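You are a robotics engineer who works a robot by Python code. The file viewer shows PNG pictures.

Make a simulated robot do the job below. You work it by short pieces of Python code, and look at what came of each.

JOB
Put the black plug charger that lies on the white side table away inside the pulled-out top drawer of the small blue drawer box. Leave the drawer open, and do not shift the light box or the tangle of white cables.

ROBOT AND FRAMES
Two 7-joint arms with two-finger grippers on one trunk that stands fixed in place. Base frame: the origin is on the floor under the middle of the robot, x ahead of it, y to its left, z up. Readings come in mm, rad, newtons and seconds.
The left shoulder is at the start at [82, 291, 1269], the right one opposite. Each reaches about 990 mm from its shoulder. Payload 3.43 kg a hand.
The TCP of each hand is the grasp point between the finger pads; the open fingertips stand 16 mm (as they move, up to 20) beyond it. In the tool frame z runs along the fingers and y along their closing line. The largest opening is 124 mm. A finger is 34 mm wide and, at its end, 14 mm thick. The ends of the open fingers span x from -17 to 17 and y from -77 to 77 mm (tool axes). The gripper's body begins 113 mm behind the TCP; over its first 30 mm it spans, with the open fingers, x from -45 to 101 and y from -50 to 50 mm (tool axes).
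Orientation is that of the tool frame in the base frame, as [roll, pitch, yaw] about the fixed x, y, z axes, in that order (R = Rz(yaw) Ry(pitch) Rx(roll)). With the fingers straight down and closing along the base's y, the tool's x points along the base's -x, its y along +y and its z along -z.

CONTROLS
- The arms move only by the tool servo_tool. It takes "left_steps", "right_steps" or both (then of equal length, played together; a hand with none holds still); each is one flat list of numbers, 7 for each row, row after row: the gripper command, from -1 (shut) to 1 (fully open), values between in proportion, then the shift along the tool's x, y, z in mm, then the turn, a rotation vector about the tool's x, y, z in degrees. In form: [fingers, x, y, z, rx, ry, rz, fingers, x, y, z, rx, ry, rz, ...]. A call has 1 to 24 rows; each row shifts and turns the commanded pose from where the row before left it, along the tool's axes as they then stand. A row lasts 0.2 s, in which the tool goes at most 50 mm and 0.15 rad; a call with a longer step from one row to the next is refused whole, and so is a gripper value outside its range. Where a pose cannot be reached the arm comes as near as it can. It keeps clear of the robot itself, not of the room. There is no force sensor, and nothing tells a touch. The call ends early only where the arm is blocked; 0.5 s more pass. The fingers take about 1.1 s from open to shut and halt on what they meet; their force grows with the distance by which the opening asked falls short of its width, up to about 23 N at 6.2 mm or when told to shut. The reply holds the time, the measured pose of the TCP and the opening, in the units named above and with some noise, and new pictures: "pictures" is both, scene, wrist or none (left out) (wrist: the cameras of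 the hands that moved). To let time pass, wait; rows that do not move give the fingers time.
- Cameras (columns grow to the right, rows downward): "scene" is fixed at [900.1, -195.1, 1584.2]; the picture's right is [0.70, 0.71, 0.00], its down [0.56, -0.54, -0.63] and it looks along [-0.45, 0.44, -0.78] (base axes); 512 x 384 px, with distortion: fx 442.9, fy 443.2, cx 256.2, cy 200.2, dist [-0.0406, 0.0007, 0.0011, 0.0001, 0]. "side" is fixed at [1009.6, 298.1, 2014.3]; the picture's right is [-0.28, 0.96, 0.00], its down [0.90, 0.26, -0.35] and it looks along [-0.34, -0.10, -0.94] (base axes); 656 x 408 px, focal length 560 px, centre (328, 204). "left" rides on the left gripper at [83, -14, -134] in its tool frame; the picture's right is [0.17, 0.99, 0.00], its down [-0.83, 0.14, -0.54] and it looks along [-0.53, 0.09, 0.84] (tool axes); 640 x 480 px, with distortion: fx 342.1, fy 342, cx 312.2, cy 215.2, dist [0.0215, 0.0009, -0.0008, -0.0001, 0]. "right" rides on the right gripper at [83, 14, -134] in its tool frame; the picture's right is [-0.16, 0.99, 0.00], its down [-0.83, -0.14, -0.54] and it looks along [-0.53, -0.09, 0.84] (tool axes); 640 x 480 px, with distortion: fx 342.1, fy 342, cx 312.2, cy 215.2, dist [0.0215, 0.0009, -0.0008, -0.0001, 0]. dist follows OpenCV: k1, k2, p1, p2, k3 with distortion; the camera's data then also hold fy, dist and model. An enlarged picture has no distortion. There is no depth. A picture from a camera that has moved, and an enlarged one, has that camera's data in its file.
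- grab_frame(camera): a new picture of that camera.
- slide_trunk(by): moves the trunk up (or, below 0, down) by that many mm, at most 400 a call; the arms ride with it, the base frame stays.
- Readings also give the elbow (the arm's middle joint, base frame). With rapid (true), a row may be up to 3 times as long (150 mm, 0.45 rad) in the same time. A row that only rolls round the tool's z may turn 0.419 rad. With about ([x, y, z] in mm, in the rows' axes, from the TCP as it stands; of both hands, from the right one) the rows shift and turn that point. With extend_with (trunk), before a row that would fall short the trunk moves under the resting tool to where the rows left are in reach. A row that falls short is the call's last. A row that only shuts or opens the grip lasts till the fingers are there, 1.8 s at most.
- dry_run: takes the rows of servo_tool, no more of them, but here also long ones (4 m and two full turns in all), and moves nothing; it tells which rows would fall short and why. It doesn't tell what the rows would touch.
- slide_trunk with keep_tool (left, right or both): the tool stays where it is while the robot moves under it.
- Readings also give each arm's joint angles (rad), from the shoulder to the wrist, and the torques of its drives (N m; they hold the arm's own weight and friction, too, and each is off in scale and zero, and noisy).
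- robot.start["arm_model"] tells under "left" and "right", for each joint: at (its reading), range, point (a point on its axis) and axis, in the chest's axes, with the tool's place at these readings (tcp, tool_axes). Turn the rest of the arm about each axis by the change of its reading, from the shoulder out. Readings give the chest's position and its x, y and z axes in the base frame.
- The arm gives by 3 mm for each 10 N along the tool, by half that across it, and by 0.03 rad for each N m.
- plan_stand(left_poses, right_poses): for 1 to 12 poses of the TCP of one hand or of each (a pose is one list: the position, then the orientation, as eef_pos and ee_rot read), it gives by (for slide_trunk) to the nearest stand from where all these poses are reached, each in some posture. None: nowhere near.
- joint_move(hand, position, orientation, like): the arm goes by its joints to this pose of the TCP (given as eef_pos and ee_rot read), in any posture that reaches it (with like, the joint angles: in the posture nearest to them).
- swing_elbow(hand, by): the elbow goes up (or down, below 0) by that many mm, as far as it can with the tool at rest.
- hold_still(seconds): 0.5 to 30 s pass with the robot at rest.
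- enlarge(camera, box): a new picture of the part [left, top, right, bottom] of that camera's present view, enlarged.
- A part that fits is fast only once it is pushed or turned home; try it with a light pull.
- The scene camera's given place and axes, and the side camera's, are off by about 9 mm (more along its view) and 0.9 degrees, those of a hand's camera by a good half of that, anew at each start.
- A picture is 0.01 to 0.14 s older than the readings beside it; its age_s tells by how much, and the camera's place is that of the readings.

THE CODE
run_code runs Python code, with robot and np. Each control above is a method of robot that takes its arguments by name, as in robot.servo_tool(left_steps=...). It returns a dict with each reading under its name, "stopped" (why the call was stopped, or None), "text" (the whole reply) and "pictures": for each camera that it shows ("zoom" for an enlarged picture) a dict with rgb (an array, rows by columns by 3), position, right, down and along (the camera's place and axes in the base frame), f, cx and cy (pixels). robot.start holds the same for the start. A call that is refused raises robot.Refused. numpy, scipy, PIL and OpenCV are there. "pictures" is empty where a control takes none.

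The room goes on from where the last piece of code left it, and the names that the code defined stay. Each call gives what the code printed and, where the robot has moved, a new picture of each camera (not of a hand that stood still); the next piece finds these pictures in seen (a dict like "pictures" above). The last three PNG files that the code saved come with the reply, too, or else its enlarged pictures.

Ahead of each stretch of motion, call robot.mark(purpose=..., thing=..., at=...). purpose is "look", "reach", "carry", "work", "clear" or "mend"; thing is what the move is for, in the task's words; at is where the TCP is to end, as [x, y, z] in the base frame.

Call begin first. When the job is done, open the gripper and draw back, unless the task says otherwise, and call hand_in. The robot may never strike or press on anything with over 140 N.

Request:
begin()

```text
The code runs in /workdir/runs/start0.
clock: 0.0
left_eef_pos: [543.6, 455.7, 1133.7]
left_ee_rot: [-3.141, -0.001, -3.141]
left_gripper_width: 123.8
left_joint angles: [-0.084, 2.395, 0.578, 1.73, -1.251, 0.611, 2.304]
left_joint torques: [22.21, 11.26, 8.89, -5.64, 0.08, 0.07, 0.19]
left_elbow: [270.1, 539.2, 1495.8]
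right_eef_pos: [575.6, -135.5, 1131.2]
right_ee_rot: [-3.141, 0.001, -3.14]
right_gripper_width: 124.1
right_joint angles: [2.623, 0.281, -1.847, 1.573, -1.459, 0.517, 2.819]
right_joint torques: [21.85, 2.9, 12.65, -1.42, 0.04, 0.14, 0.26]
right_elbow: [410.4, -367.3, 1457.3]
trunk travel left (down, up): [-425.0, 166.0]
chest position: [64.4, -1.1, 1278.5]
chest axes: [[0.8718, 0.0003, -0.4898], [-0.0004, 1.0, 0.0], [0.4898, 0.0002, 0.8718]]
at 0 s; pictures: scene, right, left, side
```

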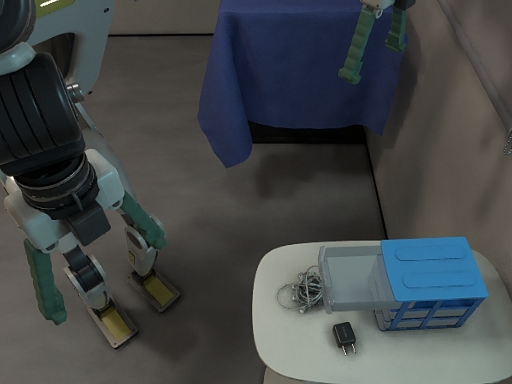

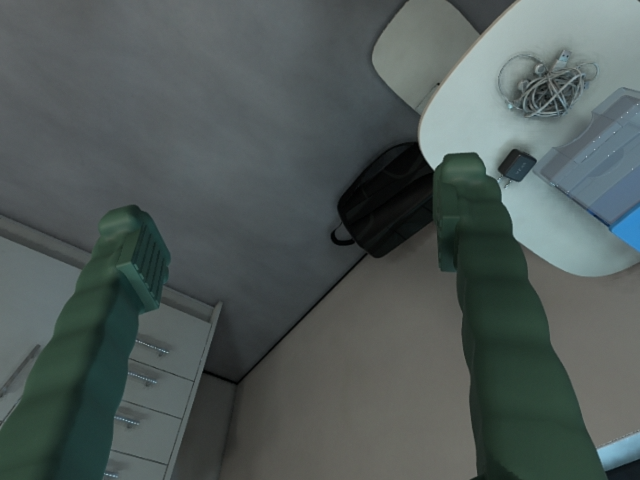

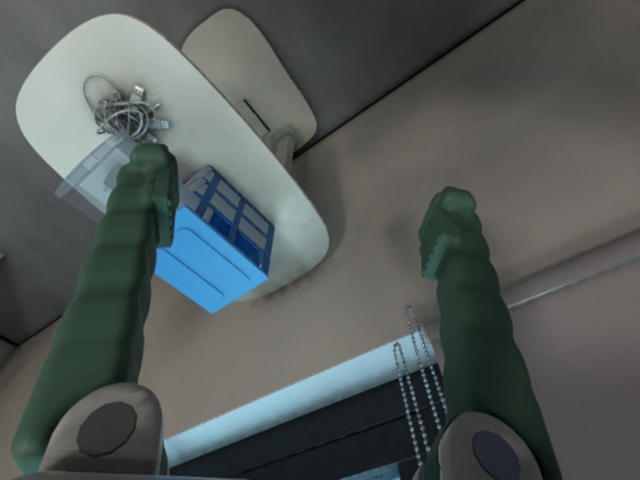

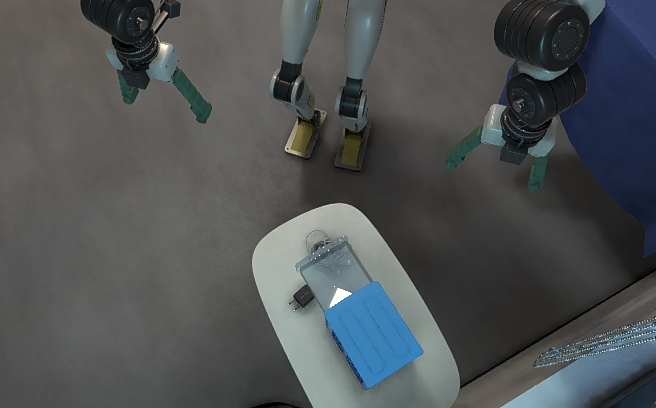

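```python
import numpy as np, cv2
from PIL import Image
print(robot.start.keys())
for k,v in robot.start['pictures'].items():
    print(k,{a:(b if a!='rgb' else b.shape) for a,b in v.items()})
print(robot.start['arm_model'])
z1=robot.enlarge(camera='scene',box=[256,220,512,384])
z2=robot.enlarge(camera='side',box=[250,200,460,408])
z3=robot.enlarge(camera='right',box=[420,20,640,280])
for z in (z1,z2,z3):
    print({a:(b if a!='rgb' else b.shape) for a,b in z['pictures']['zoom'].items()})
```

```text
dict_keys(['stopped', 'text', 'clock', 'left_eef_pos', 'left_ee_rot', 'left_gripper_width', 'left_joint angles', 'left_joint torques', 'left_elbow', 'right_eef_pos', 'right_ee_rot', 'right_gripper_width', 'right_joint angles', 'right_joint torques', 'right_elbow', 'trunk travel left (down, up)', 'chest position', 'chest axes', 'pictures', 'arm_model'])
scene {'position': array([ 900.1, -195.1, 1584.2]), 'right': array([0.6991, 0.715 , 0.    ]), 'down': array([ 0.557 , -0.5446, -0.627 ]), 'along': array([-0.4483,  0.4383, -0.779 ]), 'f': 442.9, 'cx': 256.2, 'cy': 200.2, 'fy': 443.2, 'dist': array([-0.0406,  0.0007,  0.0011,  0.0001,  0.    ]), 'model': 'radial', 'age_s': 0.027, 'rgb': (384, 512, 3)}
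right {'position': array([ 492.8, -121.6, 1263.9]), 'right': array([ 1.641e-01,  9.864e-01, -3.000e-04]), 'down': array([ 0.83  , -0.138 ,  0.5404]), 'along': array([ 0.533 , -0.0889, -0.8414]), 'f': 342.1, 'cx': 312.2, 'cy': 215.2, 'fy': 342.0, 'dist': array([ 0.0215,  0.0009, -0.0008, -0.0001,  0.    ]), 'model': 'radial', 'age_s': 0.023, 'rgb': (480, 640, 3)}
left {'position': array([ 461.5,  442.3, 1268.8]), 'right': array([-0.1663,  0.9861,  0.0011]), 'down': array([0.8298, 0.1394, 0.5405]), 'along': array([ 0.5329,  0.0908, -0.8413]), 'f': 342.1, 'cx': 312.2, 'cy': 215.2, 'fy': 342.0, 'dist': array([ 0.0215,  0.0009, -0.0008, -0.0001,  0.    ]), 'model': 'radial', 'age_s': 0.043, 'rgb': (480, 640, 3)}
side {'position': array([1009.6,  298.1, 2014.3]), 'right': array([-0.2784,  0.9605,  0.    ]), 'down': array([ 0.8992,  0.2607, -0.3513]), 'along': array([-0.3374, -0.0978, -0.9363]), 'f': 560.5, 'cx': 328.0, 'cy': 204.0, 'age_s': 0.045, 'rgb': (408, 656, 3)}
{'left': {'at': [-0.0829, 2.39442, 0.57718, 1.72945, -1.25227, 0.61104, 2.30436], 'range': [[-1.15192, 2.96706], [-0.40143, 2.56563], [-2.56563, 2.56563], [0.03491, 2.51327], [-1.46608, 1.46608], [-2.00713, 2.00713], [-3.00197, 3.00197]], 'point': [[20.0, 216.0, 0.0], [20.0, 291.0, 0.0], [27.0, 369.4, 84.4], [71.2, 539.6, 291.0], [309.9, 420.9, 365.4], [369.0, 455.2, 323.2], [396.0, 455.2, 275.3]], 'axis': [[0.0, -1.0, 0.0], [0.9966, 0.0, -0.0828], [-0.0608, -0.6796, -0.7311], [0.4966, 0.6148, -0.6127], [-0.1969, -0.6078, -0.7693], [-0.6473, 0.6699, -0.3636], [-0.4901, -0.0005, 0.8717]], 'slides': [False, False, False, False, False, False, False], 'tcp': [489.1, 455.3, 109.6], 'tool_axes': [[-0.8717, 0.0006, -0.4901], [0.0002, 1.0, 0.0008], [0.4901, 0.0005, -0.8717]]}, 'right': {'at': [2.62375, 0.28152, -1.84569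, 1.57324, -1.45997, 0.51644, 2.81853], 'range': [[-1.15192, 2.96706], [-0.40143, 2.56563], [-2.56563, 2.56563], [0.03491, 2.51327], [-1.46608, 1.46608], [-2.00713, 2.00713], [-3.00197, 3.00197]], 'point': [[20.0, -216.1, 0.0], [20.0, -291.0, 0.0], [74.9, -323.0, 96.4], [214.8, -368.2, 324.3], [331.0, -122.7, 377.5], [398.0, -135.3, 335.1], [425.0, -135.3, 287.2]], 'axis': [[0.0, -1.0, 0.0], [0.8689, 0.0, -0.495], [0.4755, -0.2779, 0.8347], [-0.7989, 0.2608, 0.542], [0.4764, -0.2755, 0.8349], [0.2765, 0.9484, 0.1552], [0.4905, -0.0003, -0.8715]], 'slides': [False, False, False, False, False, False, False], 'tcp': [518.2, -135.4, 121.6], 'tool_axes': [[-0.8715, -0.0004, -0.4905], [-0.0002, 1.0, -0.0005], [0.4905, -0.0003, -0.8715]]}}
{'position': array([ 900.1, -195.1, 1584.2]), 'right': array([0.6991, 0.715 , 0.    ]), 'down': array([ 0.557 , -0.5446, -0.627 ]), 'along': array([-0.4483,  0.4383, -0.779 ]), 'f': 868.0, 'cx': 0.2, 'cy': -10.9, 'age_s': 0.027, 'rgb': (384, 512, 3)}
{'position': array([1009.6,  298.1, 2014.3]), 'right': array([-0.2784,  0.9605,  0.    ]), 'down': array([ 0.8992,  0.2607, -0.3513]), 'along': array([-0.3374, -0.0978, -0.9363]), 'f': 1099.4, 'cx': 275.0, 'cy': 7.8, 'age_s': 0.045, 'rgb': (408, 656, 3)}
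{'position': array([ 492.8, -121.6, 1263.9]), 'right': array([ 1.641e-01,  9.864e-01, -3.000e-04]), 'down': array([ 0.83  , -0.138 ,  0.5404]), 'along': array([ 0.533 , -0.0889, -0.8414]), 'f': 636.7, 'cx': -12.5, 'cy': 359.5, 'age_s': 0.023, 'rgb': (480, 640, 3)}
at 0 s; pictures: 002_zoom.png, 003_zoom.png, 004_zoom.png
```

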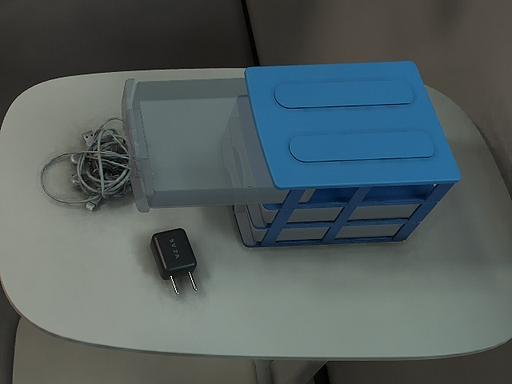

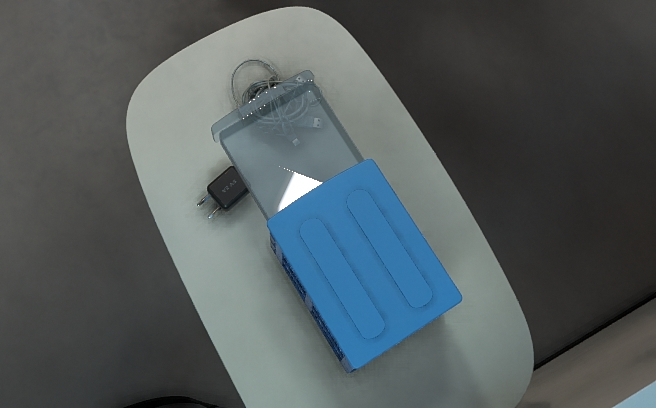

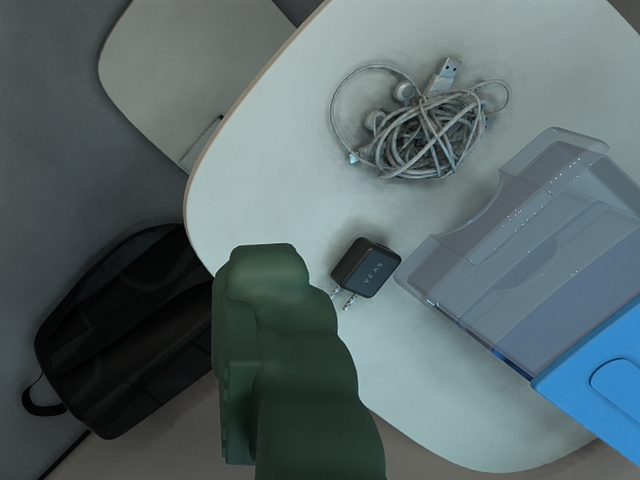

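```python
def ray(p,u,v):
    if 'dist' in p and p['dist'] is not None:
        K=np.array([[p['f'],0,p['cx']],[0,p.get('fy',p['f']),p['cy']],[0,0,1]])
        x,y=cv2.undistortPoints(np.array([[[u,v]]],float),K,np.array(p['dist']))[0,0]
    else:
        x=(u-p['cx'])/p['f'];y=(v-p['cy'])/p['f']
    d=x*np.array(p['right'])+y*np.array(p['down'])+np.array(p['along'])
    return np.array(p['position'],float),d/np.linalg.norm(d)
def tri(*obs):
    A=np.zeros((3,3));b=np.zeros(3);rs=[]
    for p,u,v in obs:
        o,d=ray(p,u,v);M=np.eye(3)-np.outer(d,d);A+=M;b+=M@o;rs.append((o,M))
    X=np.linalg.solve(A,b)
    return X.round(1),[round(float(np.linalg.norm(M@(X-o))),1) for o,M in rs]
def onz(p,u,v,z):
    o,d=ray(p,u,v);return (o+d*(z-o[2])/d[2]).round(1)
def proj(p,X):
    X=np.atleast_2d(np.array(X,float))-p['position']
    c=np.stack([X@p['right'],X@p['down'],X@p['along']],1)
    K=np.array([[p['f'],0,p['cx']],[0,p.get('fy',p['f']),p['cy']],[0,0,1]])
    return cv2.projectPoints(c,np.zeros(3),np.zeros(3),K,np.array(p.get('dist',np.zeros(5)),float))[0][:,0]
def zoom(cam,box):
    return robot.enlarge(camera=cam,box=box)['pictures']['zoom']
S0=robot.start['pictures']
Z1,Z2,Z3=[z['pictures']['zoom'] for z in (z1,z2,z3)]
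A=zoom('scene',[305,280,395,365])
B=zoom('side',[275,255,365,325])
C=zoom('right',[480,125,570,200])
```

```text
at 0 s; pictures: 005_zoom.png, 006_zoom.png, 007_zoom.png
```

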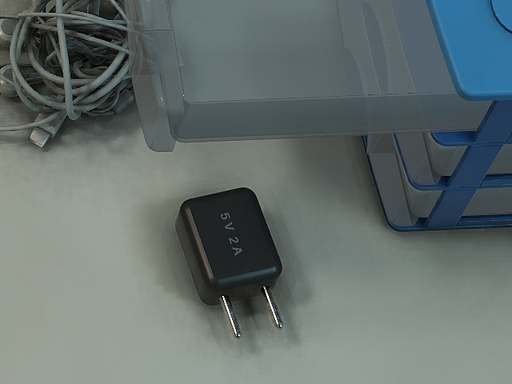

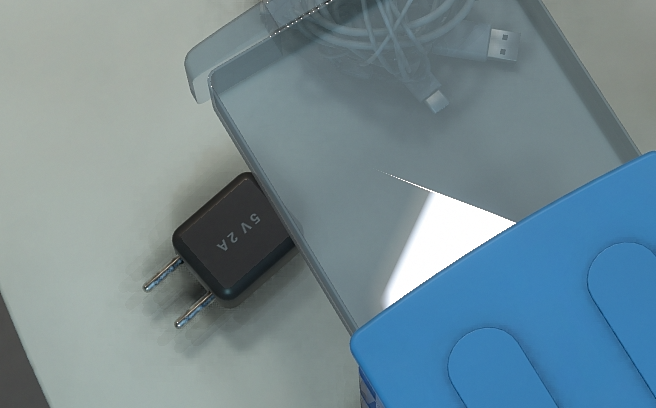

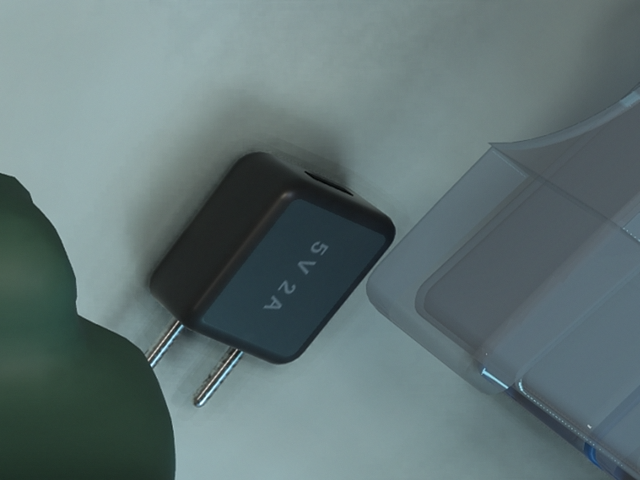

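```python
D=zoom('scene',[305,225,495,345])
E=zoom('left',[40,110,290,320])
F=zoom('right',[510,70,640,260])
```

```text
at 0 s; pictures: 008_zoom.png, 009_zoom.png, 010_zoom.png
```

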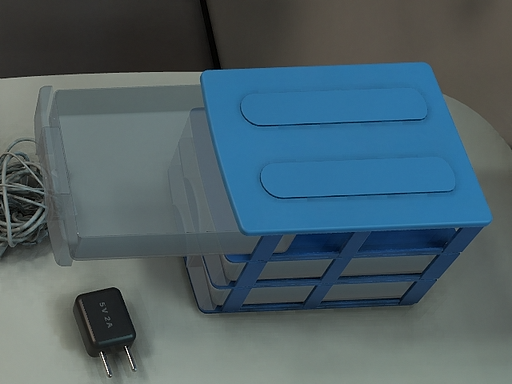

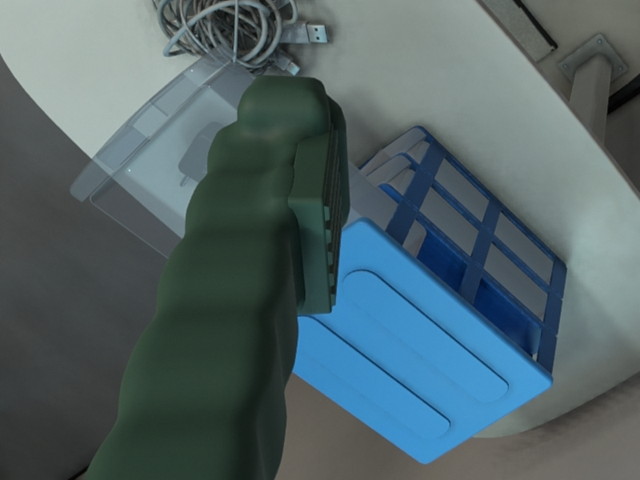

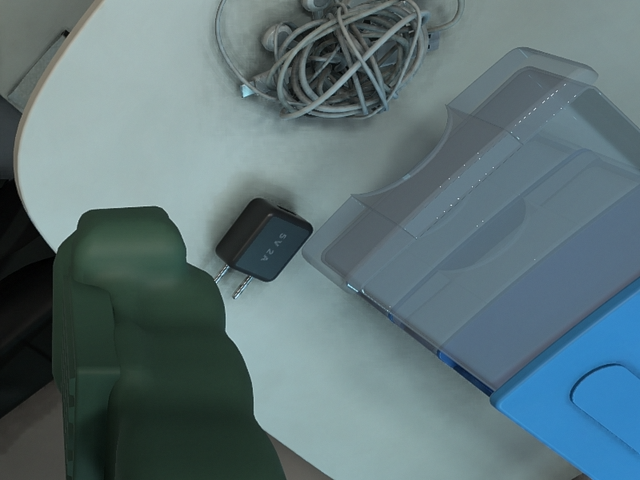

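```python
print('V',tri((A,229,228),(B,245,227),(C,306,265)), tri((A,229,228),(B,245,227)),tri((A,229,228),(C,306,265)),tri((B,245,227),(C,306,265)))
print('prong R',tri((A,280,326),(B,178,325),(C,197,404)))
print('prong L',tri((A,238,335),(B,146,289)))
print('box front+y',tri((D,202,72),(Z2,372,159),(E,360,218)))
print('box front-y',tri((D,241,233),(Z2,267,221),(F,491,400)))
print('box back-y',tri((D,491,223),(Z2,352,371),(E,424,464)))
print('box back+y',tri((D,429,63),(Z2,462,299),(E,552,381)))
print('drawer front -y',tri((D,63,265),(Z2,216,143),(F,350,292)))
print('usb',tri((B,518,45),(Z3,452,58),(E,326,34)))
```

```text
V (array([777.8, 174.2, 749.5]), [6.0, 4.1, 3.7]) (array([773.4, 176.5, 730.5]), [0.7, 0.7]) (array([776.2, 167.4, 759.2]), [3.1, 3.1]) (array([779.4, 176.9, 751.5]), [2.1, 2.1])
prong R (array([820. , 158.7, 740.2]), [5.7, 4.8, 4.0])
prong L (array([805.7, 145.1, 720.7]), [1.2, 1.2])
box front+y (array([729.7, 316.3, 865.6]), [3.3, 8.7, 6.1])
box front-y (array([825.5, 231.7, 870.1]), [8.3, 4.7, 5.1])
box back-y (array([940. , 353.8, 865.4]), [5.1, 6.6, 3.8])
box back+y (array([843.5, 441.9, 864.4]), [2.9, 7.0, 5.5])
drawer front -y (array([754.8, 149.8, 847.7]), [18.1, 8.8, 11.3])
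usb (array([657.4, 247.4, 698.4]), [14.0, 30.4, 26.2])
at 0 s; pictures: none, as the robot has not moved
```

```python
from scipy.spatial.transform import Rotation as Rot
for nm,p,pts in (('A',A,[(238,335),(280,326),(224,297),(265,287)]),('B',B,[(146,289),(178,325),(181,258),(213,295)])):
    P=[onz(p,u,v,738) for u,v in pts];print(nm,P,np.degrees(np.arctan2(*((P[0]+P[1]-P[2]-P[3])[1::-1]))),np.linalg.norm(P[0]-P[1]))
for nm,p,pts in (('A',A,[(180,200),(250,186),(283,271),(212,290)]),('C',C,[(290,187),(400,222),(292,368),(178,322)])):
    P=[onz(p,u,v,748) for u,v in pts];print(nm,P,np.degrees(np.arctan2(*((P[2]+P[3]-P[0]-P[1])[1::-1]))),np.linalg.norm(P[0]-P[1]),np.linalg.norm(P[2]-P[1]))
def Rtool(head,tilt,cam_out):
    n=np.array([np.cos(np.radians(head)),np.sin(np.radians(head)),0]);t=np.radians(tilt)
    z=-n*np.sin(t)+np.array([0,0,-np.cos(t)])
    x=n*np.cos(t)+np.array([0,0,-np.sin(t)])
    if not cam_out:x=-x
    return np.stack([x,np.cross(z,x),z],1)
def pose(P,R): return [float(a) for a in P]+[float(a) for a in Rot.from_matrix(R).as_euler('xyz')]
for hand in ('left','right'):
  for co in (False,True):
    for t in (15,25,35):
        R=Rtool(-32,t,co)
        ps=[pose([782,171,740],R),pose([820,145,900],R),pose([740,235,840],R),pose([740,235,930],R)]
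        try:
            r=robot.plan_stand(**{hand+'_poses':ps});print(hand,co,t,r['text'])
        except robot.Refused as e: print(hand,co,t,'ref',e)
```

```text
A [array([806.4, 138.5, 738. ]), array([816.7, 154.5, 738. ]), array([791.8, 147.2, 738. ]), array([801.6, 163.5, 738. ])] -30.793233882239676 19.028662590944258
B [array([809.7, 147.1, 738. ]), array([819.6, 163.3, 738. ]), array([794.3, 156.6, 738. ]), array([804.6, 173. , 738. ])] -32.275644314577484 18.98552079875609
A [array([752. , 163.6, 748. ]), array([769.7, 191. , 748. ]), array([803.8, 170.5, 748. ]), array([787.6, 141.9, 748. ])] -31.192890189677343 32.61977927577074 39.787686537420015
C [array([759.9, 170. , 748. ]), array([774.3, 198.8, 748. ]), array([812.8, 178.4, 748. ]), array([794. , 147.2, 748. ])] -30.7543940795586 32.19937887599697 43.57074706726981
left False 15 by: None
left False 25 by: None
left False 35 by: None
left True 15 by: None
left True 25 by: None
left True 35 by: None
right False 15 by: None
right False 25 by: None
right False 35 by: None
right True 15 by: None
right True 25 by: None
right True 35 by: None
at 0 s; pictures: scene, side
```

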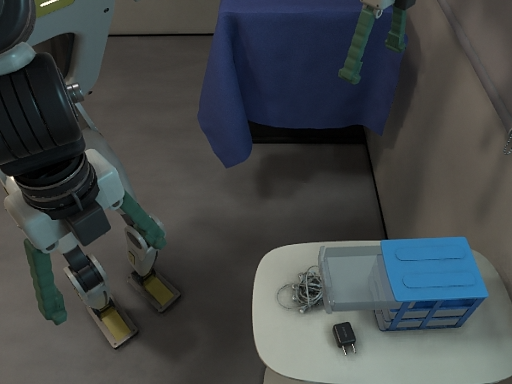

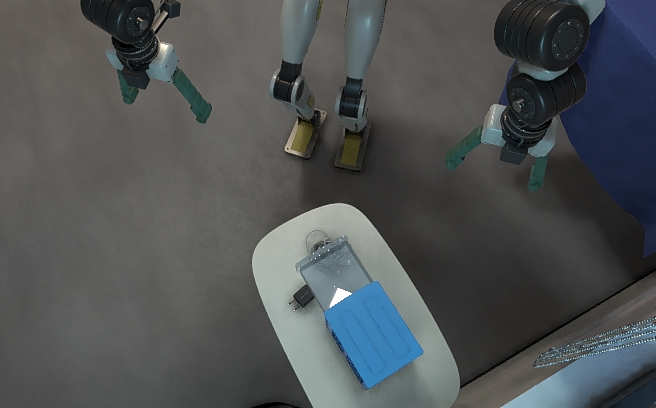

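```python
def ps1(hand,P,R):
    try:
        r=robot.plan_stand(**{hand+'_poses':[pose(P,R)]});return r.get('by',r['text'])
    except robot.Refused as e: return 'ref '+str(e)
for hand in ('left','right'):
  for co in (False,True):
    print(hand,co,[(t,ps1(hand,[782,171,740],Rtool(-31,t,co))) for t in (-20,-10,0,10,20)])
m=robot.start['arm_model']['left']
p=np.array(m['point']);print(np.linalg.norm(np.diff(p,axis=0),axis=1),np.linalg.norm(p[-1]-m['tcp']))
```

```text
left False [(-20, -300.0), (-10, -400.0), (0, -400.0), (10, None), (20, None)]
left True [(-20, -300.0), (-10, -400.0), (0, -400.0), (10, None), (20, None)]
right False [(-20, None), (-10, None), (0, None), (10, None), (20, None)]
right True [(-20, None), (-10, None), (0, None), (10, None), (20, None)]
[ 75.         115.4076254  271.3028566  276.77200003  80.31276362
  54.98554355] 190.06343677835568
at 0 s; pictures: scene, side
```

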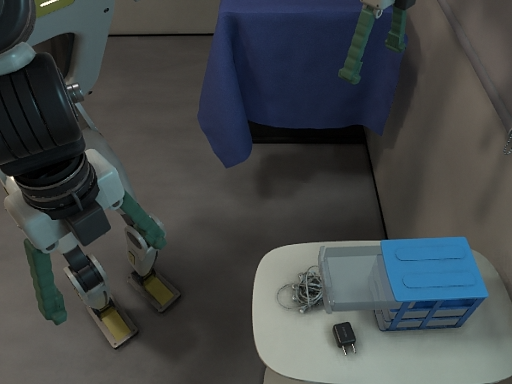

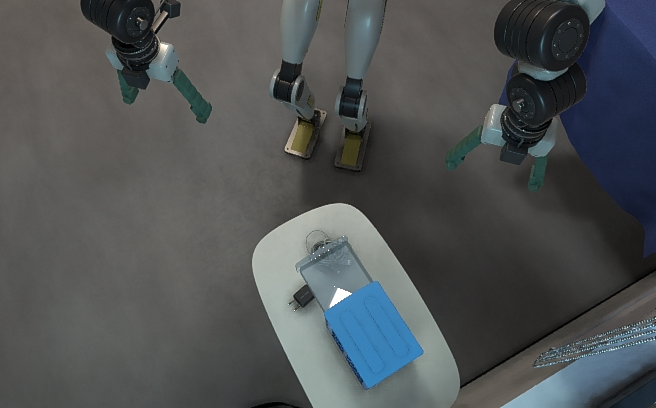

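```python
import time
t0=time.time()
for hand in ('left','right'):
  for h in (-45,-60,-75,-90,-105,-120):
    print(hand,h,[(t,ps1(hand,[782,171,740],Rtool(h,t,False))) for t in (10,20,30,45,60)],round(time.time()-t0))
```

```text
left -45 [(10, None), (20, None), (30, None), (45, None), (60, None)] 1
left -60 [(10, None), (20, None), (30, None), (45, None), (60, None)] 1
left -75 [(10, -200.0), (20, None), (30, None), (45, None), (60, None)] 2
left -90 [(10, -200.0), (20, -200.0), (30, None), (45, None), (60, None)] 2
left -105 [(10, -300.0), (20, -200.0), (30, -200.0), (45, -200.0), (60, None)] 3
left -120 [(10, -400.0), (20, -300.0), (30, -200.0), (45, -200.0), (60, -200.0)] 4
right -45 [(10, None), (20, None), (30, None), (45, None), (60, None)] 4
right -60 [(10, None), (20, None), (30, None), (45, None), (60, None)] 5
right -75 [(10, None), (20, None), (30, None), (45, None), (60, None)] 5
right -90 [(10, None), (20, None), (30, None), (45, -400.0), (60, -400.0)] 6
right -105 [(10, None), (20, None), (30, None), (45, -400.0), (60, -400.0)] 7
right -120 [(10, None), (20, None), (30, -400.0), (45, -400.0), (60, -400.0)] 7
at 0 s; pictures: scene, side
```

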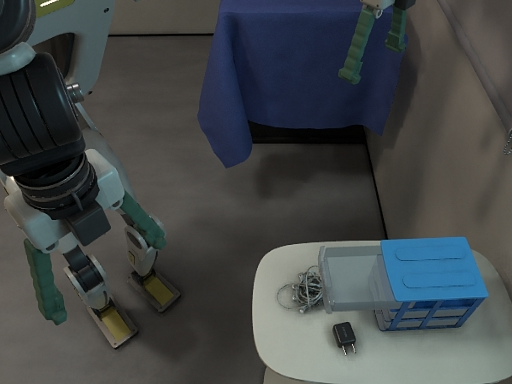

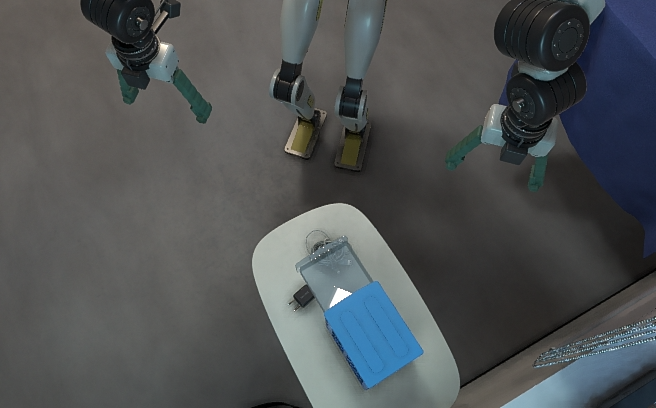

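```python
G1=zoom('scene',[0,130,200,340])
G2=zoom('side',[430,80,580,205])
G3=zoom('side',[90,20,230,135])
```

```text
at 0 s; pictures: 106_zoom.png, 107_zoom.png, 108_zoom.png
```

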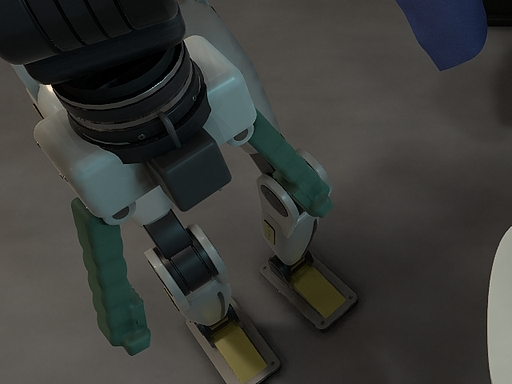

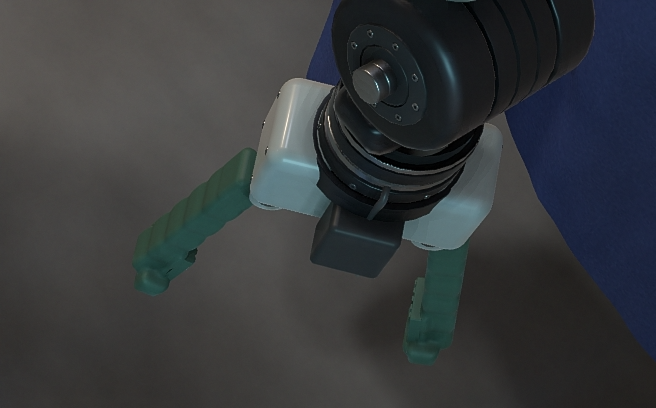

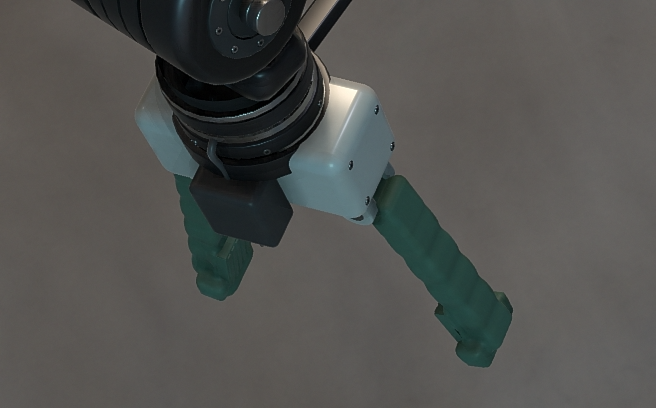

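```python
G4=zoom('scene',[320,0,430,90])
H1=zoom('scene',[305,235,405,320])
H2=zoom('side',[285,225,390,320])
```

```text
at 0 s; pictures: 109_zoom.png, 110_zoom.png, 111_zoom.png
```

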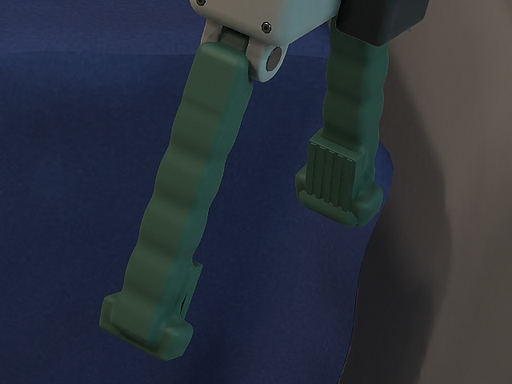

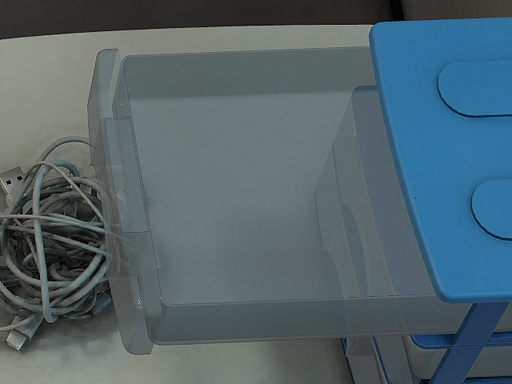

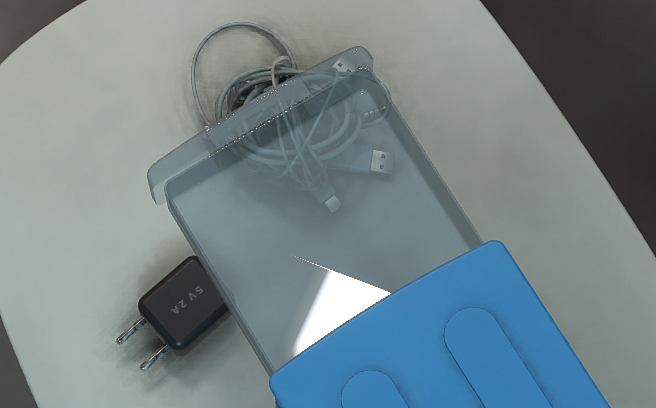

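```python
for z in (755,850,930):
    print(z,[(x,ps1('left',[x,165,z],Rtool(-31,0,False))) for x in (700,720,740,760,780,790,800,810,820,830,840)])
for co in (False,True):
    print(co,[(t,ps1('left',[790,165,755],Rtool(-31,t,co))) for t in (-4,-2,0,2,4,6,8,10)])
def rows_to(P0,R0,P1,R1,g,n):
    out=[];dr=Rot.from_matrix(R0.T@R1).as_rotvec();R=R0.copy()
    for i in range(n):
        out+= [g]+list(R.T@((np.array(P1,float)-P0)/n))+list(np.degrees(dr/n));R=R@Rot.from_rotvec(dr/n).as_matrix()
    return [float(a) for a in out]
P0=np.array(robot.start['left_eef_pos']);R0=Rot.from_euler('xyz',robot.start['left_ee_rot']).as_matrix()
for co in (False,True):
    print(robot.dry_run(left_steps=rows_to(P0,R0,[790,165,755],Rtool(-31,5,co),0,6))['text'])
```

```text
755 [(700, -200.0), (720, -300.0), (740, -300.0), (760, -300.0), (780, -400.0), (790, -400.0), (800, -400.0), (810, None), (820, None), (830, None), (840, None)]
850 [(700, -200.0), (720, -300.0), (740, -300.0), (760, -300.0), (780, -100.0), (790, None), (800, None), (810, None), (820, None), (830, -300.0), (840, None)]
930 [(700, -200.0), (720, -200.0), (740, -200.0), (760, 0.0), (780, None), (790, -200.0), (800, -200.0), (810, None), (820, None), (830, None), (840, None)]
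False [(-4, -400.0), (-2, -400.0), (0, -400.0), (2, None), (4, None), (6, None), (8, None), (10, None)]
True [(-4, -400.0), (-2, -400.0), (0, -400.0), (2, -200.0), (4, -200.0), (6, None), (8, None), (10, None)]
left hand would fall short: row 3, 4, 5, 6 (row 3: joint 2, 5 at its end (1 is at the shoulder); short by 46.0 mm and 0.052 rad; the last pose is in reach with the trunk moved by -250.0 mm; with extend_with the robot looks for a place from which the rows are in reach)
left hand would fall short: row 2, 3, 4, 5, 6 (row 2: joint 5, 7 at its end (1 is at the shoulder); short by 43.0 mm and 0.209 rad; the last pose is in reach with the trunk moved by -250.0 mm; with extend_with the robot looks for a place from which the rows are in reach)
at 0 s; pictures: scene, side
```

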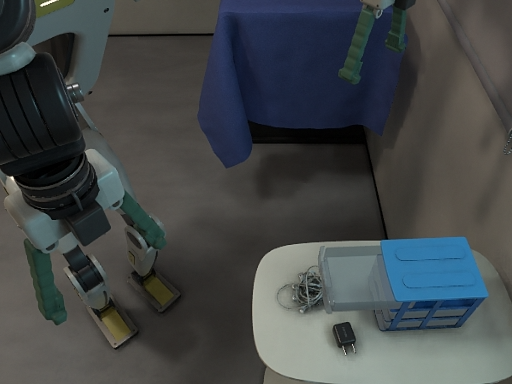

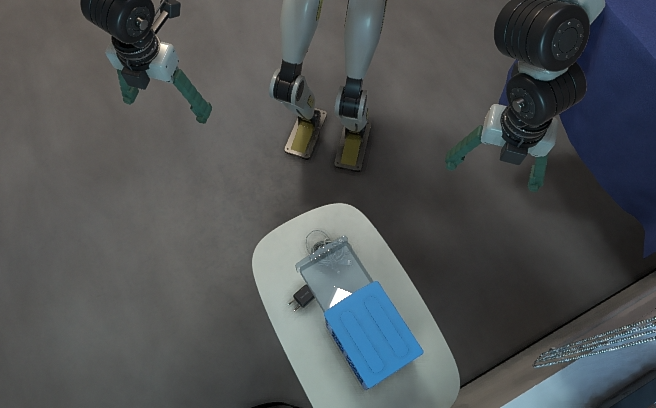

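```python
import re
for h in (-31,-45,-60):
  for t in (0,5,10,15,20,25):
    tx=robot.dry_run(left_steps=rows_to(P0,R0,[788,167,755],Rtool(h,t,False),0,6))['text']
    print(h,t,tx[tx.find('rad;')+4:][:130])
from scipy.optimize import least_squares
Rl=R0;Pl=P0;Pr=np.array(robot.start['right_eef_pos']);Rr=Rot.from_euler('xyz',robot.start['right_ee_rot']).as_matrix()
obs={
'V':[('scene',A,229,228),('side',B,245,227),('right',C,306,265)],
'pR':[('scene',A,280,326),('side',B,178,325),('right',C,197,404)],
'pL':[('scene',A,238,335),('side',B,146,289)],
'bf+':[('scene',D,203,72),('side',Z2,371,160),('left',E,360,219)],
'bf-':[('scene',D,242,232),('side',Z2,268,221),('right',F,492,400)],
'bb-':[('scene',D,490,222),('side',Z2,352,370),('left',E,424,463)],
'bb+':[('scene',D,429,64),('side',Z2,461,299),('left',E,551,381)],
'usbA':[('side',H2,381,162),('right',Z3,448,68),('left',E,317,34),('scene',H1,12,182)],
'rimf-':[('scene',H1,162,303),('side',H2,166,190),('right',F,362,290)],
'rimf+':[('scene',H1,124,58),('side',H2,371,72),('right',F,592,86)],
}
def cam_adj(p,x):
    q=dict(p);Rr_=Rot.from_rotvec(x[3:6]).as_matrix()
    q['position']=p['position']+x[:3]
    for k in ('right','down','along'):q[k]=Rr_@p[k]
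    return q
known=[(Pl+Rl@[0,-70,12],[('scene',G4,146,328),('side',G2,146,266)]),(Pl+Rl@[0,70,12],[('scene',G4,339,203),('side',G2,423,338)]),
(Pr+Rr@[0,70,12],[('scene',G1,318,195),('side',G3,484,334)]),(Pr+Rr@[0,-70,12],[('scene',G1,128,333)])]
cams=['scene','side','left','right'];names=list(obs)
def res(x,ret=False):
    r=[];cx={c:x[6*i:6*i+6] for i,c in enumerate(cams)}
    for c in cams:
        s=1 if c in('scene','side') else .55
        r+=list(cx[c][:3]/(6*s))+list(cx[c][3:]/(np.radians(.55)*s))
    for i,n in enumerate(names):
        X=x[24+3*i:27+3*i]
        for c,p,u,v in obs[n]:
            o,d=ray(cam_adj(p,cx[c]),u,v);e=np.cross(X-o,d);r+=list(e/1.0)
            if ret:print(n,c,round(np.linalg.norm(e),1),end='; ')
    for X,os_ in known:
        for c,p,u,v in os_:
            o,d=ray(cam_adj(p,cx[c]),u,v);e=np.cross(X-o,d);r+=list(e/3)
            if ret:print('k',c,round(np.linalg.norm(e),1),end='; ')
    return np.array(r)
x0=np.concatenate([np.zeros(24)]+[tri(*[o[1:] for o in obs[n]])[0] for n in names])
s=least_squares(res,x0,loss='soft_l1');res(s.x,True);print()
for i,c in enumerate(cams):print(c,s.x[6*i:6*i+3].round(1),np.degrees(s.x[6*i+3:6*i+6]).round(2))
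for i,n in enumerate(names):print(n,s.x[24+3*i:27+3*i].round(1))
```

```text
-31 0  the last pose is in reach with the trunk moved by -50.0 mm; with extend_with the robot looks for a place from which the rows are 
-31 5  the last pose is in reach with the trunk moved by -100.0 mm; with extend_with the robot looks for a place from which the rows are
-31 10  the last pose is in reach with the trunk moved by -150.0 mm; with extend_with the robot looks for a place from which the rows are
-31 15  no clear posture reaches the last pose from here; with extend_with the robot looks for a place from which the rows are in reach)
-31 20  no clear posture reaches the last pose from here; with extend_with the robot looks for a place from which the rows are in reach)
-31 25  no clear posture reaches the last pose from here; with extend_with the robot looks for a place from which the rows are in reach)
-45 0  the last pose is in reach with the trunk moved by -50.0 mm; with extend_with the robot looks for a place from which the rows are 
-45 5  the last pose is in reach with the trunk moved by -100.0 mm; with extend_with the robot looks for a place from which the rows are
-45 10  the last pose is in reach with the trunk moved by -150.0 mm; with extend_with the robot looks for a place from which the rows are
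-45 15  the last pose is in reach with the trunk moved by -200.0 mm; with extend_with the robot looks for a place from which the rows are
-45 20  no clear posture reaches the last pose from here; with extend_with the robot looks for a place from which the rows are in reach)
-45 25  no clear posture reaches the last pose from here; with extend_with the robot looks for a place from which the rows are in reach)
-60 0  the last pose is in reach with the trunk moved by -50.0 mm; with extend_with the robot looks for a place from which the rows are 
-60 5  the last pose is in reach with the trunk moved by -100.0 mm; with extend_with the robot looks for a place from which the rows are
-60 10  the last pose is in reach with the trunk moved by -150.0 mm; with extend_with the robot looks for a place from which the rows are
-60 15  the last pose is in reach with the trunk moved by -200.0 mm; with extend_with the robot looks for a place from which the rows are
-60 20  no clear posture reaches the last pose from here; with extend_with the robot looks for a place from which the rows are in reach)
-60 25  no clear posture reaches the last pose from here; with extend_with the robot looks for a place from which the rows are in reach)
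V scene 1.0; V side 0.7; V right 0.3; pR scene 0.7; pR side 0.2; pR right 0.6; pL scene 0.2; pL side 0.2; bf+ scene 1.5; bf+ side 0.5; bf+ left 1.0; bf- scene 1.4; bf- side 0.9; bf- right 0.6; bb- scene 1.3; bb- side 2.6; bb- left 0.3; bb+ scene 1.3; bb+ side 0.7; bb+ left 0.7; usbA side 18.1; usbA right 1.2; usbA left 39.9; usbA scene 24.0; rimf- scene 1.3; rimf- side 0.8; rimf- right 0.5; rimf+ scene 0.8; rimf+ side 0.9; rimf+ right 0.2; k scene 1.7; k side 8.6; k scene 1.9; k side 0.0; k scene 7.2; k side 8.3; k scene 1.8; 
scene [-9.5 -0.4  2.6] [ 0.19  0.07 -0.57]
side [ 1.3 14.1 -1.7] [-1.29  0.62  0.45]
left [-1.8  1.5  9.8] [ 0.43  0.18 -1.07]
right [  1.8   3.9 -10.7] [ 0.03 -0.34  0.07]
V [770.1 164.4 769.8]
pR [811.3 149.6 759.8]
pL [801.6 133.8 762. ]
bf+ [724.5 310.6 877.1]
bf- [817.4 224.2 881.1]
bb- [930.3 346.5 878.1]
bb+ [836.9 433.2 877.9]
usbA [636.  230.3 703.8]
rimf- [742.9 148.2 874.2]
rimf+ [657.4 227.6 870.3]
at 0 s; pictures: scene, side
```

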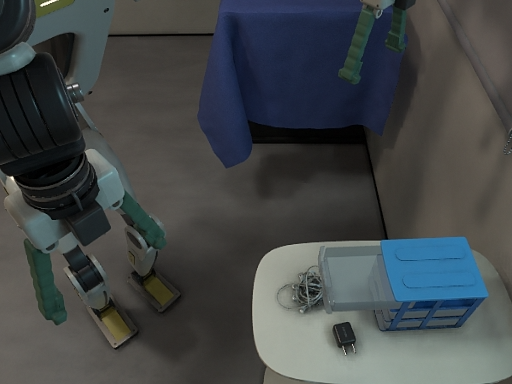

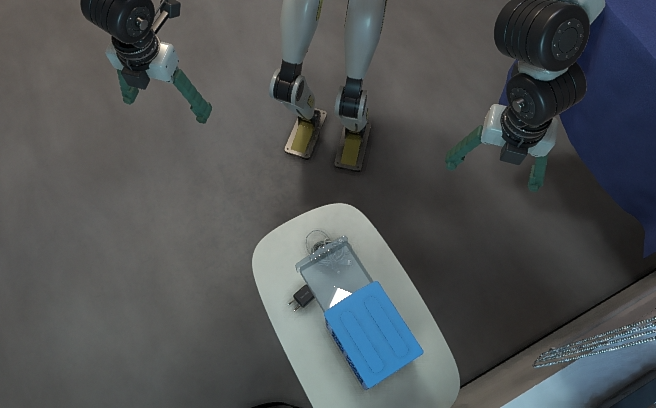

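```python
del obs['usbA']
L1=zoom('left',[80,65,190,150])
obs['usb1']=[('side',H2,343,66),('right',Z3,448,68),('scene',H1,12,182),('left',S0['left'],139,91)]
obs['usb2']=[('side',H2,381,162),('left',E,317,34)]
names=list(obs)
def run_ba():
    x0=np.concatenate([np.zeros(24)]+[tri(*[o[1:] for o in obs[n]])[0] for n in names])
    s=least_squares(res,x0,loss='soft_l1');res(s.x,True);print()
    for i,c in enumerate(cams):print(c,s.x[6*i:6*i+3].round(1),np.degrees(s.x[6*i+3:6*i+6]).round(2))
    for i,n in enumerate(names):print(n,s.x[24+3*i:27+3*i].round(1))
    return s
s=run_ba()
kn=known;known=[];s2=run_ba();known=kn
def draw(p,pts,col=(255,0,0),im=None,closed=True):
    im=np.ascontiguousarray(p['rgb'].copy()) if im is None else im
    q=proj(p,pts)
    cv2.polylines(im,[np.round(q*16).astype(np.int32)],closed,col,1,cv2.LINE_AA,4)
    return im
ims=[]
for p,P,R,ci in ((G4,Pl,Rl,0),(G2,Pl,Rl,1),(G3,Pr,Rr,1),(G1,Pr,Rr,0)):
    im=None
    for sg in (-1,1):
        pts=[P+R@np.array(a) for a in ([-17,sg*63,16],[17,sg*63,16],[17,sg*77,12],[-17,sg*77,12])]
        im=draw(p,pts,(255,0,0),im);im=draw(cam_adj(p,s.x[6*ci:6*ci+6]),pts,(255,255,0),im)
    ims.append(cv2.copyMakeBorder(im,0,408-im.shape[0],0,656-im.shape[1],0))
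Image.fromarray(np.vstack([np.hstack(ims[:2]),np.hstack(ims[2:])])).save('tips.png')
```

```text
V scene 0.4; V side 0.3; V right 0.3; pR scene 0.2; pR side 0.3; pR right 0.5; pL scene 0.2; pL side 0.2; bf+ scene 0.2; bf+ side 0.7; bf+ left 0.9; bf- scene 0.7; bf- side 0.9; bf- right 0.2; bb- scene 1.4; bb- side 1.8; bb- left 0.7; bb+ scene 1.1; bb+ side 0.3; bb+ left 0.8; rimf- scene 1.3; rimf- side 0.9; rimf- right 0.4; rimf+ scene 0.7; rimf+ side 0.5; rimf+ right 0.7; usb1 side 1.2; usb1 right 1.0; usb1 scene 0.7; usb1 left 0.9; usb2 side 0.1; usb2 left 0.1; k scene 1.6; k side 7.7; k scene 1.5; k side 0.9; k scene 6.7; k side 3.2; k scene 4.2; 
scene [-1.   3.  10.2] [-0.31  0.32 -0.19]
side [-9.3  0.4 -1.6] [-0.42  0.01  0.28]
left [-2.1  2.7  3.7] [ 0.1   0.11 -0.34]
right [ -0.1   2.5 -13.3] [0.11 0.12 0.02]
V [770.1 168.8 754.9]
pR [812.  153.9 744.5]
pL [801.8 138.  744.7]
bf+ [725.2 313.7 872.5]
bf- [817.9 228.1 870.9]
bb- [932.6 350.7 871.9]
bb+ [837.7 437.3 871.8]
rimf- [742.6 151.8 863.2]
rimf+ [655.8 232.  860. ]
usb1 [621.  209.2 734.2]
usb2 [667.1 244.1 736.4]
V scene 0.4; V side 0.3; V right 0.2; pR scene 0.4; pR side 0.2; pR right 0.6; pL scene 0.3; pL side 0.3; bf+ scene 0.2; bf+ side 0.5; bf+ left 0.7; bf- scene 0.7; bf- side 0.9; bf- right 0.2; bb- scene 1.6; bb- side 1.8; bb- left 0.7; bb+ scene 0.8; bb+ side 0.3; bb+ left 0.6; rimf- scene 1.1; rimf- side 0.9; rimf- right 0.3; rimf+ scene 0.7; rimf+ side 0.4; rimf+ right 0.9; usb1 side 1.3; usb1 right 0.6; usb1 scene 0.8; usb1 left 0.6; usb2 side 0.1; usb2 left 0.1; 
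scene [3.5 0.8 8.8] [-0.35  0.32  0.07]
side [-6.7 -3.4 -1.1] [-0.36  0.01  0.53]
left [-1.   0.4  2.6] [-0.03  0.06 -0.29]
right [  1.5   0.3 -14.6] [-0.    0.02 -0.04]
V [773.  165.4 753.5]
pR [814.9 150.6 743.1]
pL [804.9 134.7 743.7]
bf+ [727.4 310.2 871. ]
bf- [820.5 224.8 869.5]
bb- [934.8 347.8 870.9]
bb+ [839.4 434.4 870.5]
rimf- [745.3 148.3 861.9]
rimf+ [658.3 228.1 858.9]
usb1 [623.5 205.3 732.8]
usb2 [669.4 240.3 734.7]
at 0 s; pictures: tips.png
```

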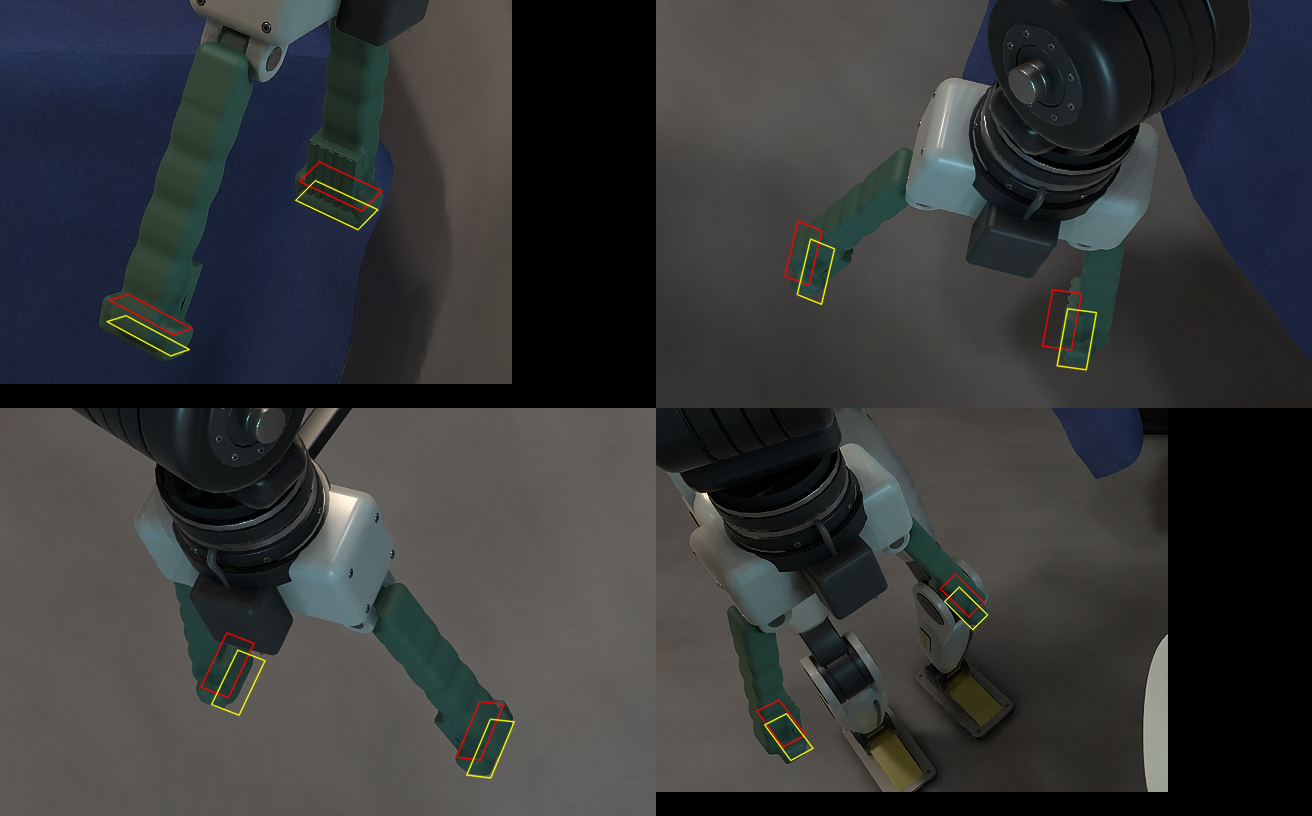

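```python
def fk(q,hand='left',allp=False):
    m=robot.start['arm_model'][hand];R=np.eye(3);t=np.zeros(3);pts=[]
    for i in range(7):
        p=np.array(m['point'][i]);a=np.array(m['axis'][i]);a=a/np.linalg.norm(a)
        pts.append(R@p+t)
        Ri=Rot.from_rotvec(a*(q[i]-m['at'][i])).as_matrix()
        t=R@(p-Ri@p)+t;R=R@Ri
    P=R@np.array(m['tcp'])+t;Rt=R@np.array(m['tool_axes']).T
    return (P,Rt,np.array(pts)) if allp else (P,Rt)
Cp=np.array(robot.start['chest position']);Ca=np.array(robot.start['chest axes']).T
q0=np.array(robot.start['left_joint angles'])
P,R=fk(q0);print(Cp+Ca@P,(Ca@R).round(2))
lim=np.array(robot.start['arm_model']['left']['range'])
def ik(P,R,Cp,Ca,q,w=0.3):
    def f(x):
        p,r=fk(x);return np.concatenate([Cp+Ca@p-P,200*Rot.from_matrix((Ca@r).T@R).as_rotvec(),w*(x-q)])
    s=least_squares(f,np.clip(q,lim[:,0]+.011,lim[:,1]-.011),bounds=(lim[:,0]+.01,lim[:,1]-.01));return s.x,np.linalg.norm(s.fun[:6])
rng=np.random.default_rng(0)
for dz in (-150,-250,-350):
  for P,t in (([781,161,752],12),([805,130,820],8),([805,130,900],5),([740,228,845],12),([740,228,910],12)):
    best=[]
    for k in range(3):
        q,e=ik(np.array(P),Rtool(-31,t,False),Cp+[0,0,dz],Ca,q0 if k==0 else rng.uniform(lim[:,0],lim[:,1]))
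        best.append((round(e,1),q.round(2).tolist()))
    print(dz,P,t,best[0],min(best)[0])
sd=S0['side'];sc=S0['scene']
print('wall',onz(sd,460,388,0),onz(sd,656,256,0),onz(sc,366,145,0),onz(sc,386,240,0))
print('blue table',tri((sc,222,12),(sd,600,30)),[onz(sd,u,v,750) for u,v in ((600,30),(656,130))],[onz(sc,u,v,750) for u,v in ((222,12),(405,12))])
print('table',[onz(sd,u,v,731) for u,v in ((252,262),(265,237),(335,203),(360,213),(460,380),(312,405))])
```

```text
[ 544.47212738  453.68359397 1134.16093246] [[-1.  0.  0.]
 [ 0.  1.  0.]
 [-0.  0. -1.]]
-150 [781, 161, 752] 12 (np.float64(144.7), [-1.14, 2.56, 1.53, 1.37, -1.08, -0.04, 1.81]) 46.2
-150 [805, 130, 820] 8 (np.float64(153.3), [-1.06, 2.56, 1.55, 1.4, -1.06, -0.01, 1.85]) 48.2
-150 [805, 130, 900] 5 (np.float64(145.9), [-0.93, 2.56, 1.54, 1.42, -1.1, 0.07, 1.91]) 91.6
-150 [740, 228, 845] 12 (np.float64(103.2), [-0.96, 2.56, 1.53, 1.35, -1.37, 0.08, 1.82]) 21.5
-150 [740, 228, 910] 12 (np.float64(106.2), [-0.85, 2.56, 1.52, 1.36, -1.42, 0.15, 1.84]) 0.0
-250 [781, 161, 752] 12 (np.float64(143.1), [-0.98, 2.56, 1.53, 1.4, -1.19, 0.06, 1.88]) 46.7
-250 [805, 130, 820] 8 (np.float64(155.2), [-0.89, 2.56, 1.53, 1.42, -1.13, 0.1, 1.92]) 120.8
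-250 [805, 130, 900] 5 (np.float64(152.7), [-0.77, 2.56, 1.52, 1.42, -1.16, 0.18, 1.96]) 58.5
-250 [740, 228, 845] 12 (np.float64(108.9), [-0.79, 2.56, 1.51, 1.36, -1.44, 0.19, 1.84]) 6.3
-250 [740, 228, 910] 12 (np.float64(116.4), [-0.67, 2.56, 1.47, 1.36, -1.46, 0.28, 1.85]) 41.1
-350 [781, 161, 752] 12 (np.float64(147.9), [-0.81, 2.56, 1.52, 1.4, -1.26, 0.18, 1.92]) 12.8
-350 [805, 130, 820] 8 (np.float64(163.4), [-0.73, 2.56, 1.51, 1.41, -1.18, 0.21, 1.97]) 132.7
-350 [805, 130, 900] 5 (np.float64(165.7), [-0.61, 2.56, 1.5, 1.4, -1.18, 0.28, 1.99]) 72.1
-350 [740, 228, 845] 12 (np.float64(121.6), [-0.61, 2.56, 1.45, 1.36, -1.46, 0.32, 1.85]) 39.6
-350 [740, 228, 910] 12 (np.float64(133.5), [-0.49, 2.56, 1.42, 1.34, -1.46, 0.4, 1.85]) 133.5
wall [803.2 708.    0. ] [ 142.9 1313.6    0. ] [ 122.1 1352.2   -0. ] [535.  941.8   0. ]
blue table (array([-107.9,  691.3,  844.3]), [45.9, 45.9]) [array([-139.2,  737.3,  750. ]), array([130.1, 908.8, 750. ])] [array([-312. ,  811.9,  750. ]), array([ 162.3, 1306.3,  750. ])]
table [array([737. ,  32.8, 731. ]), array([670.1,  42.8, 731. ]), array([539.9, 179.8, 731. ]), array([547.9, 245.3, 731. ]), array([861.7, 555.9, 731. ]), array([1001.2,  259.8,  731. ])]
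at 0 s; pictures: none, as the robot has not moved
```

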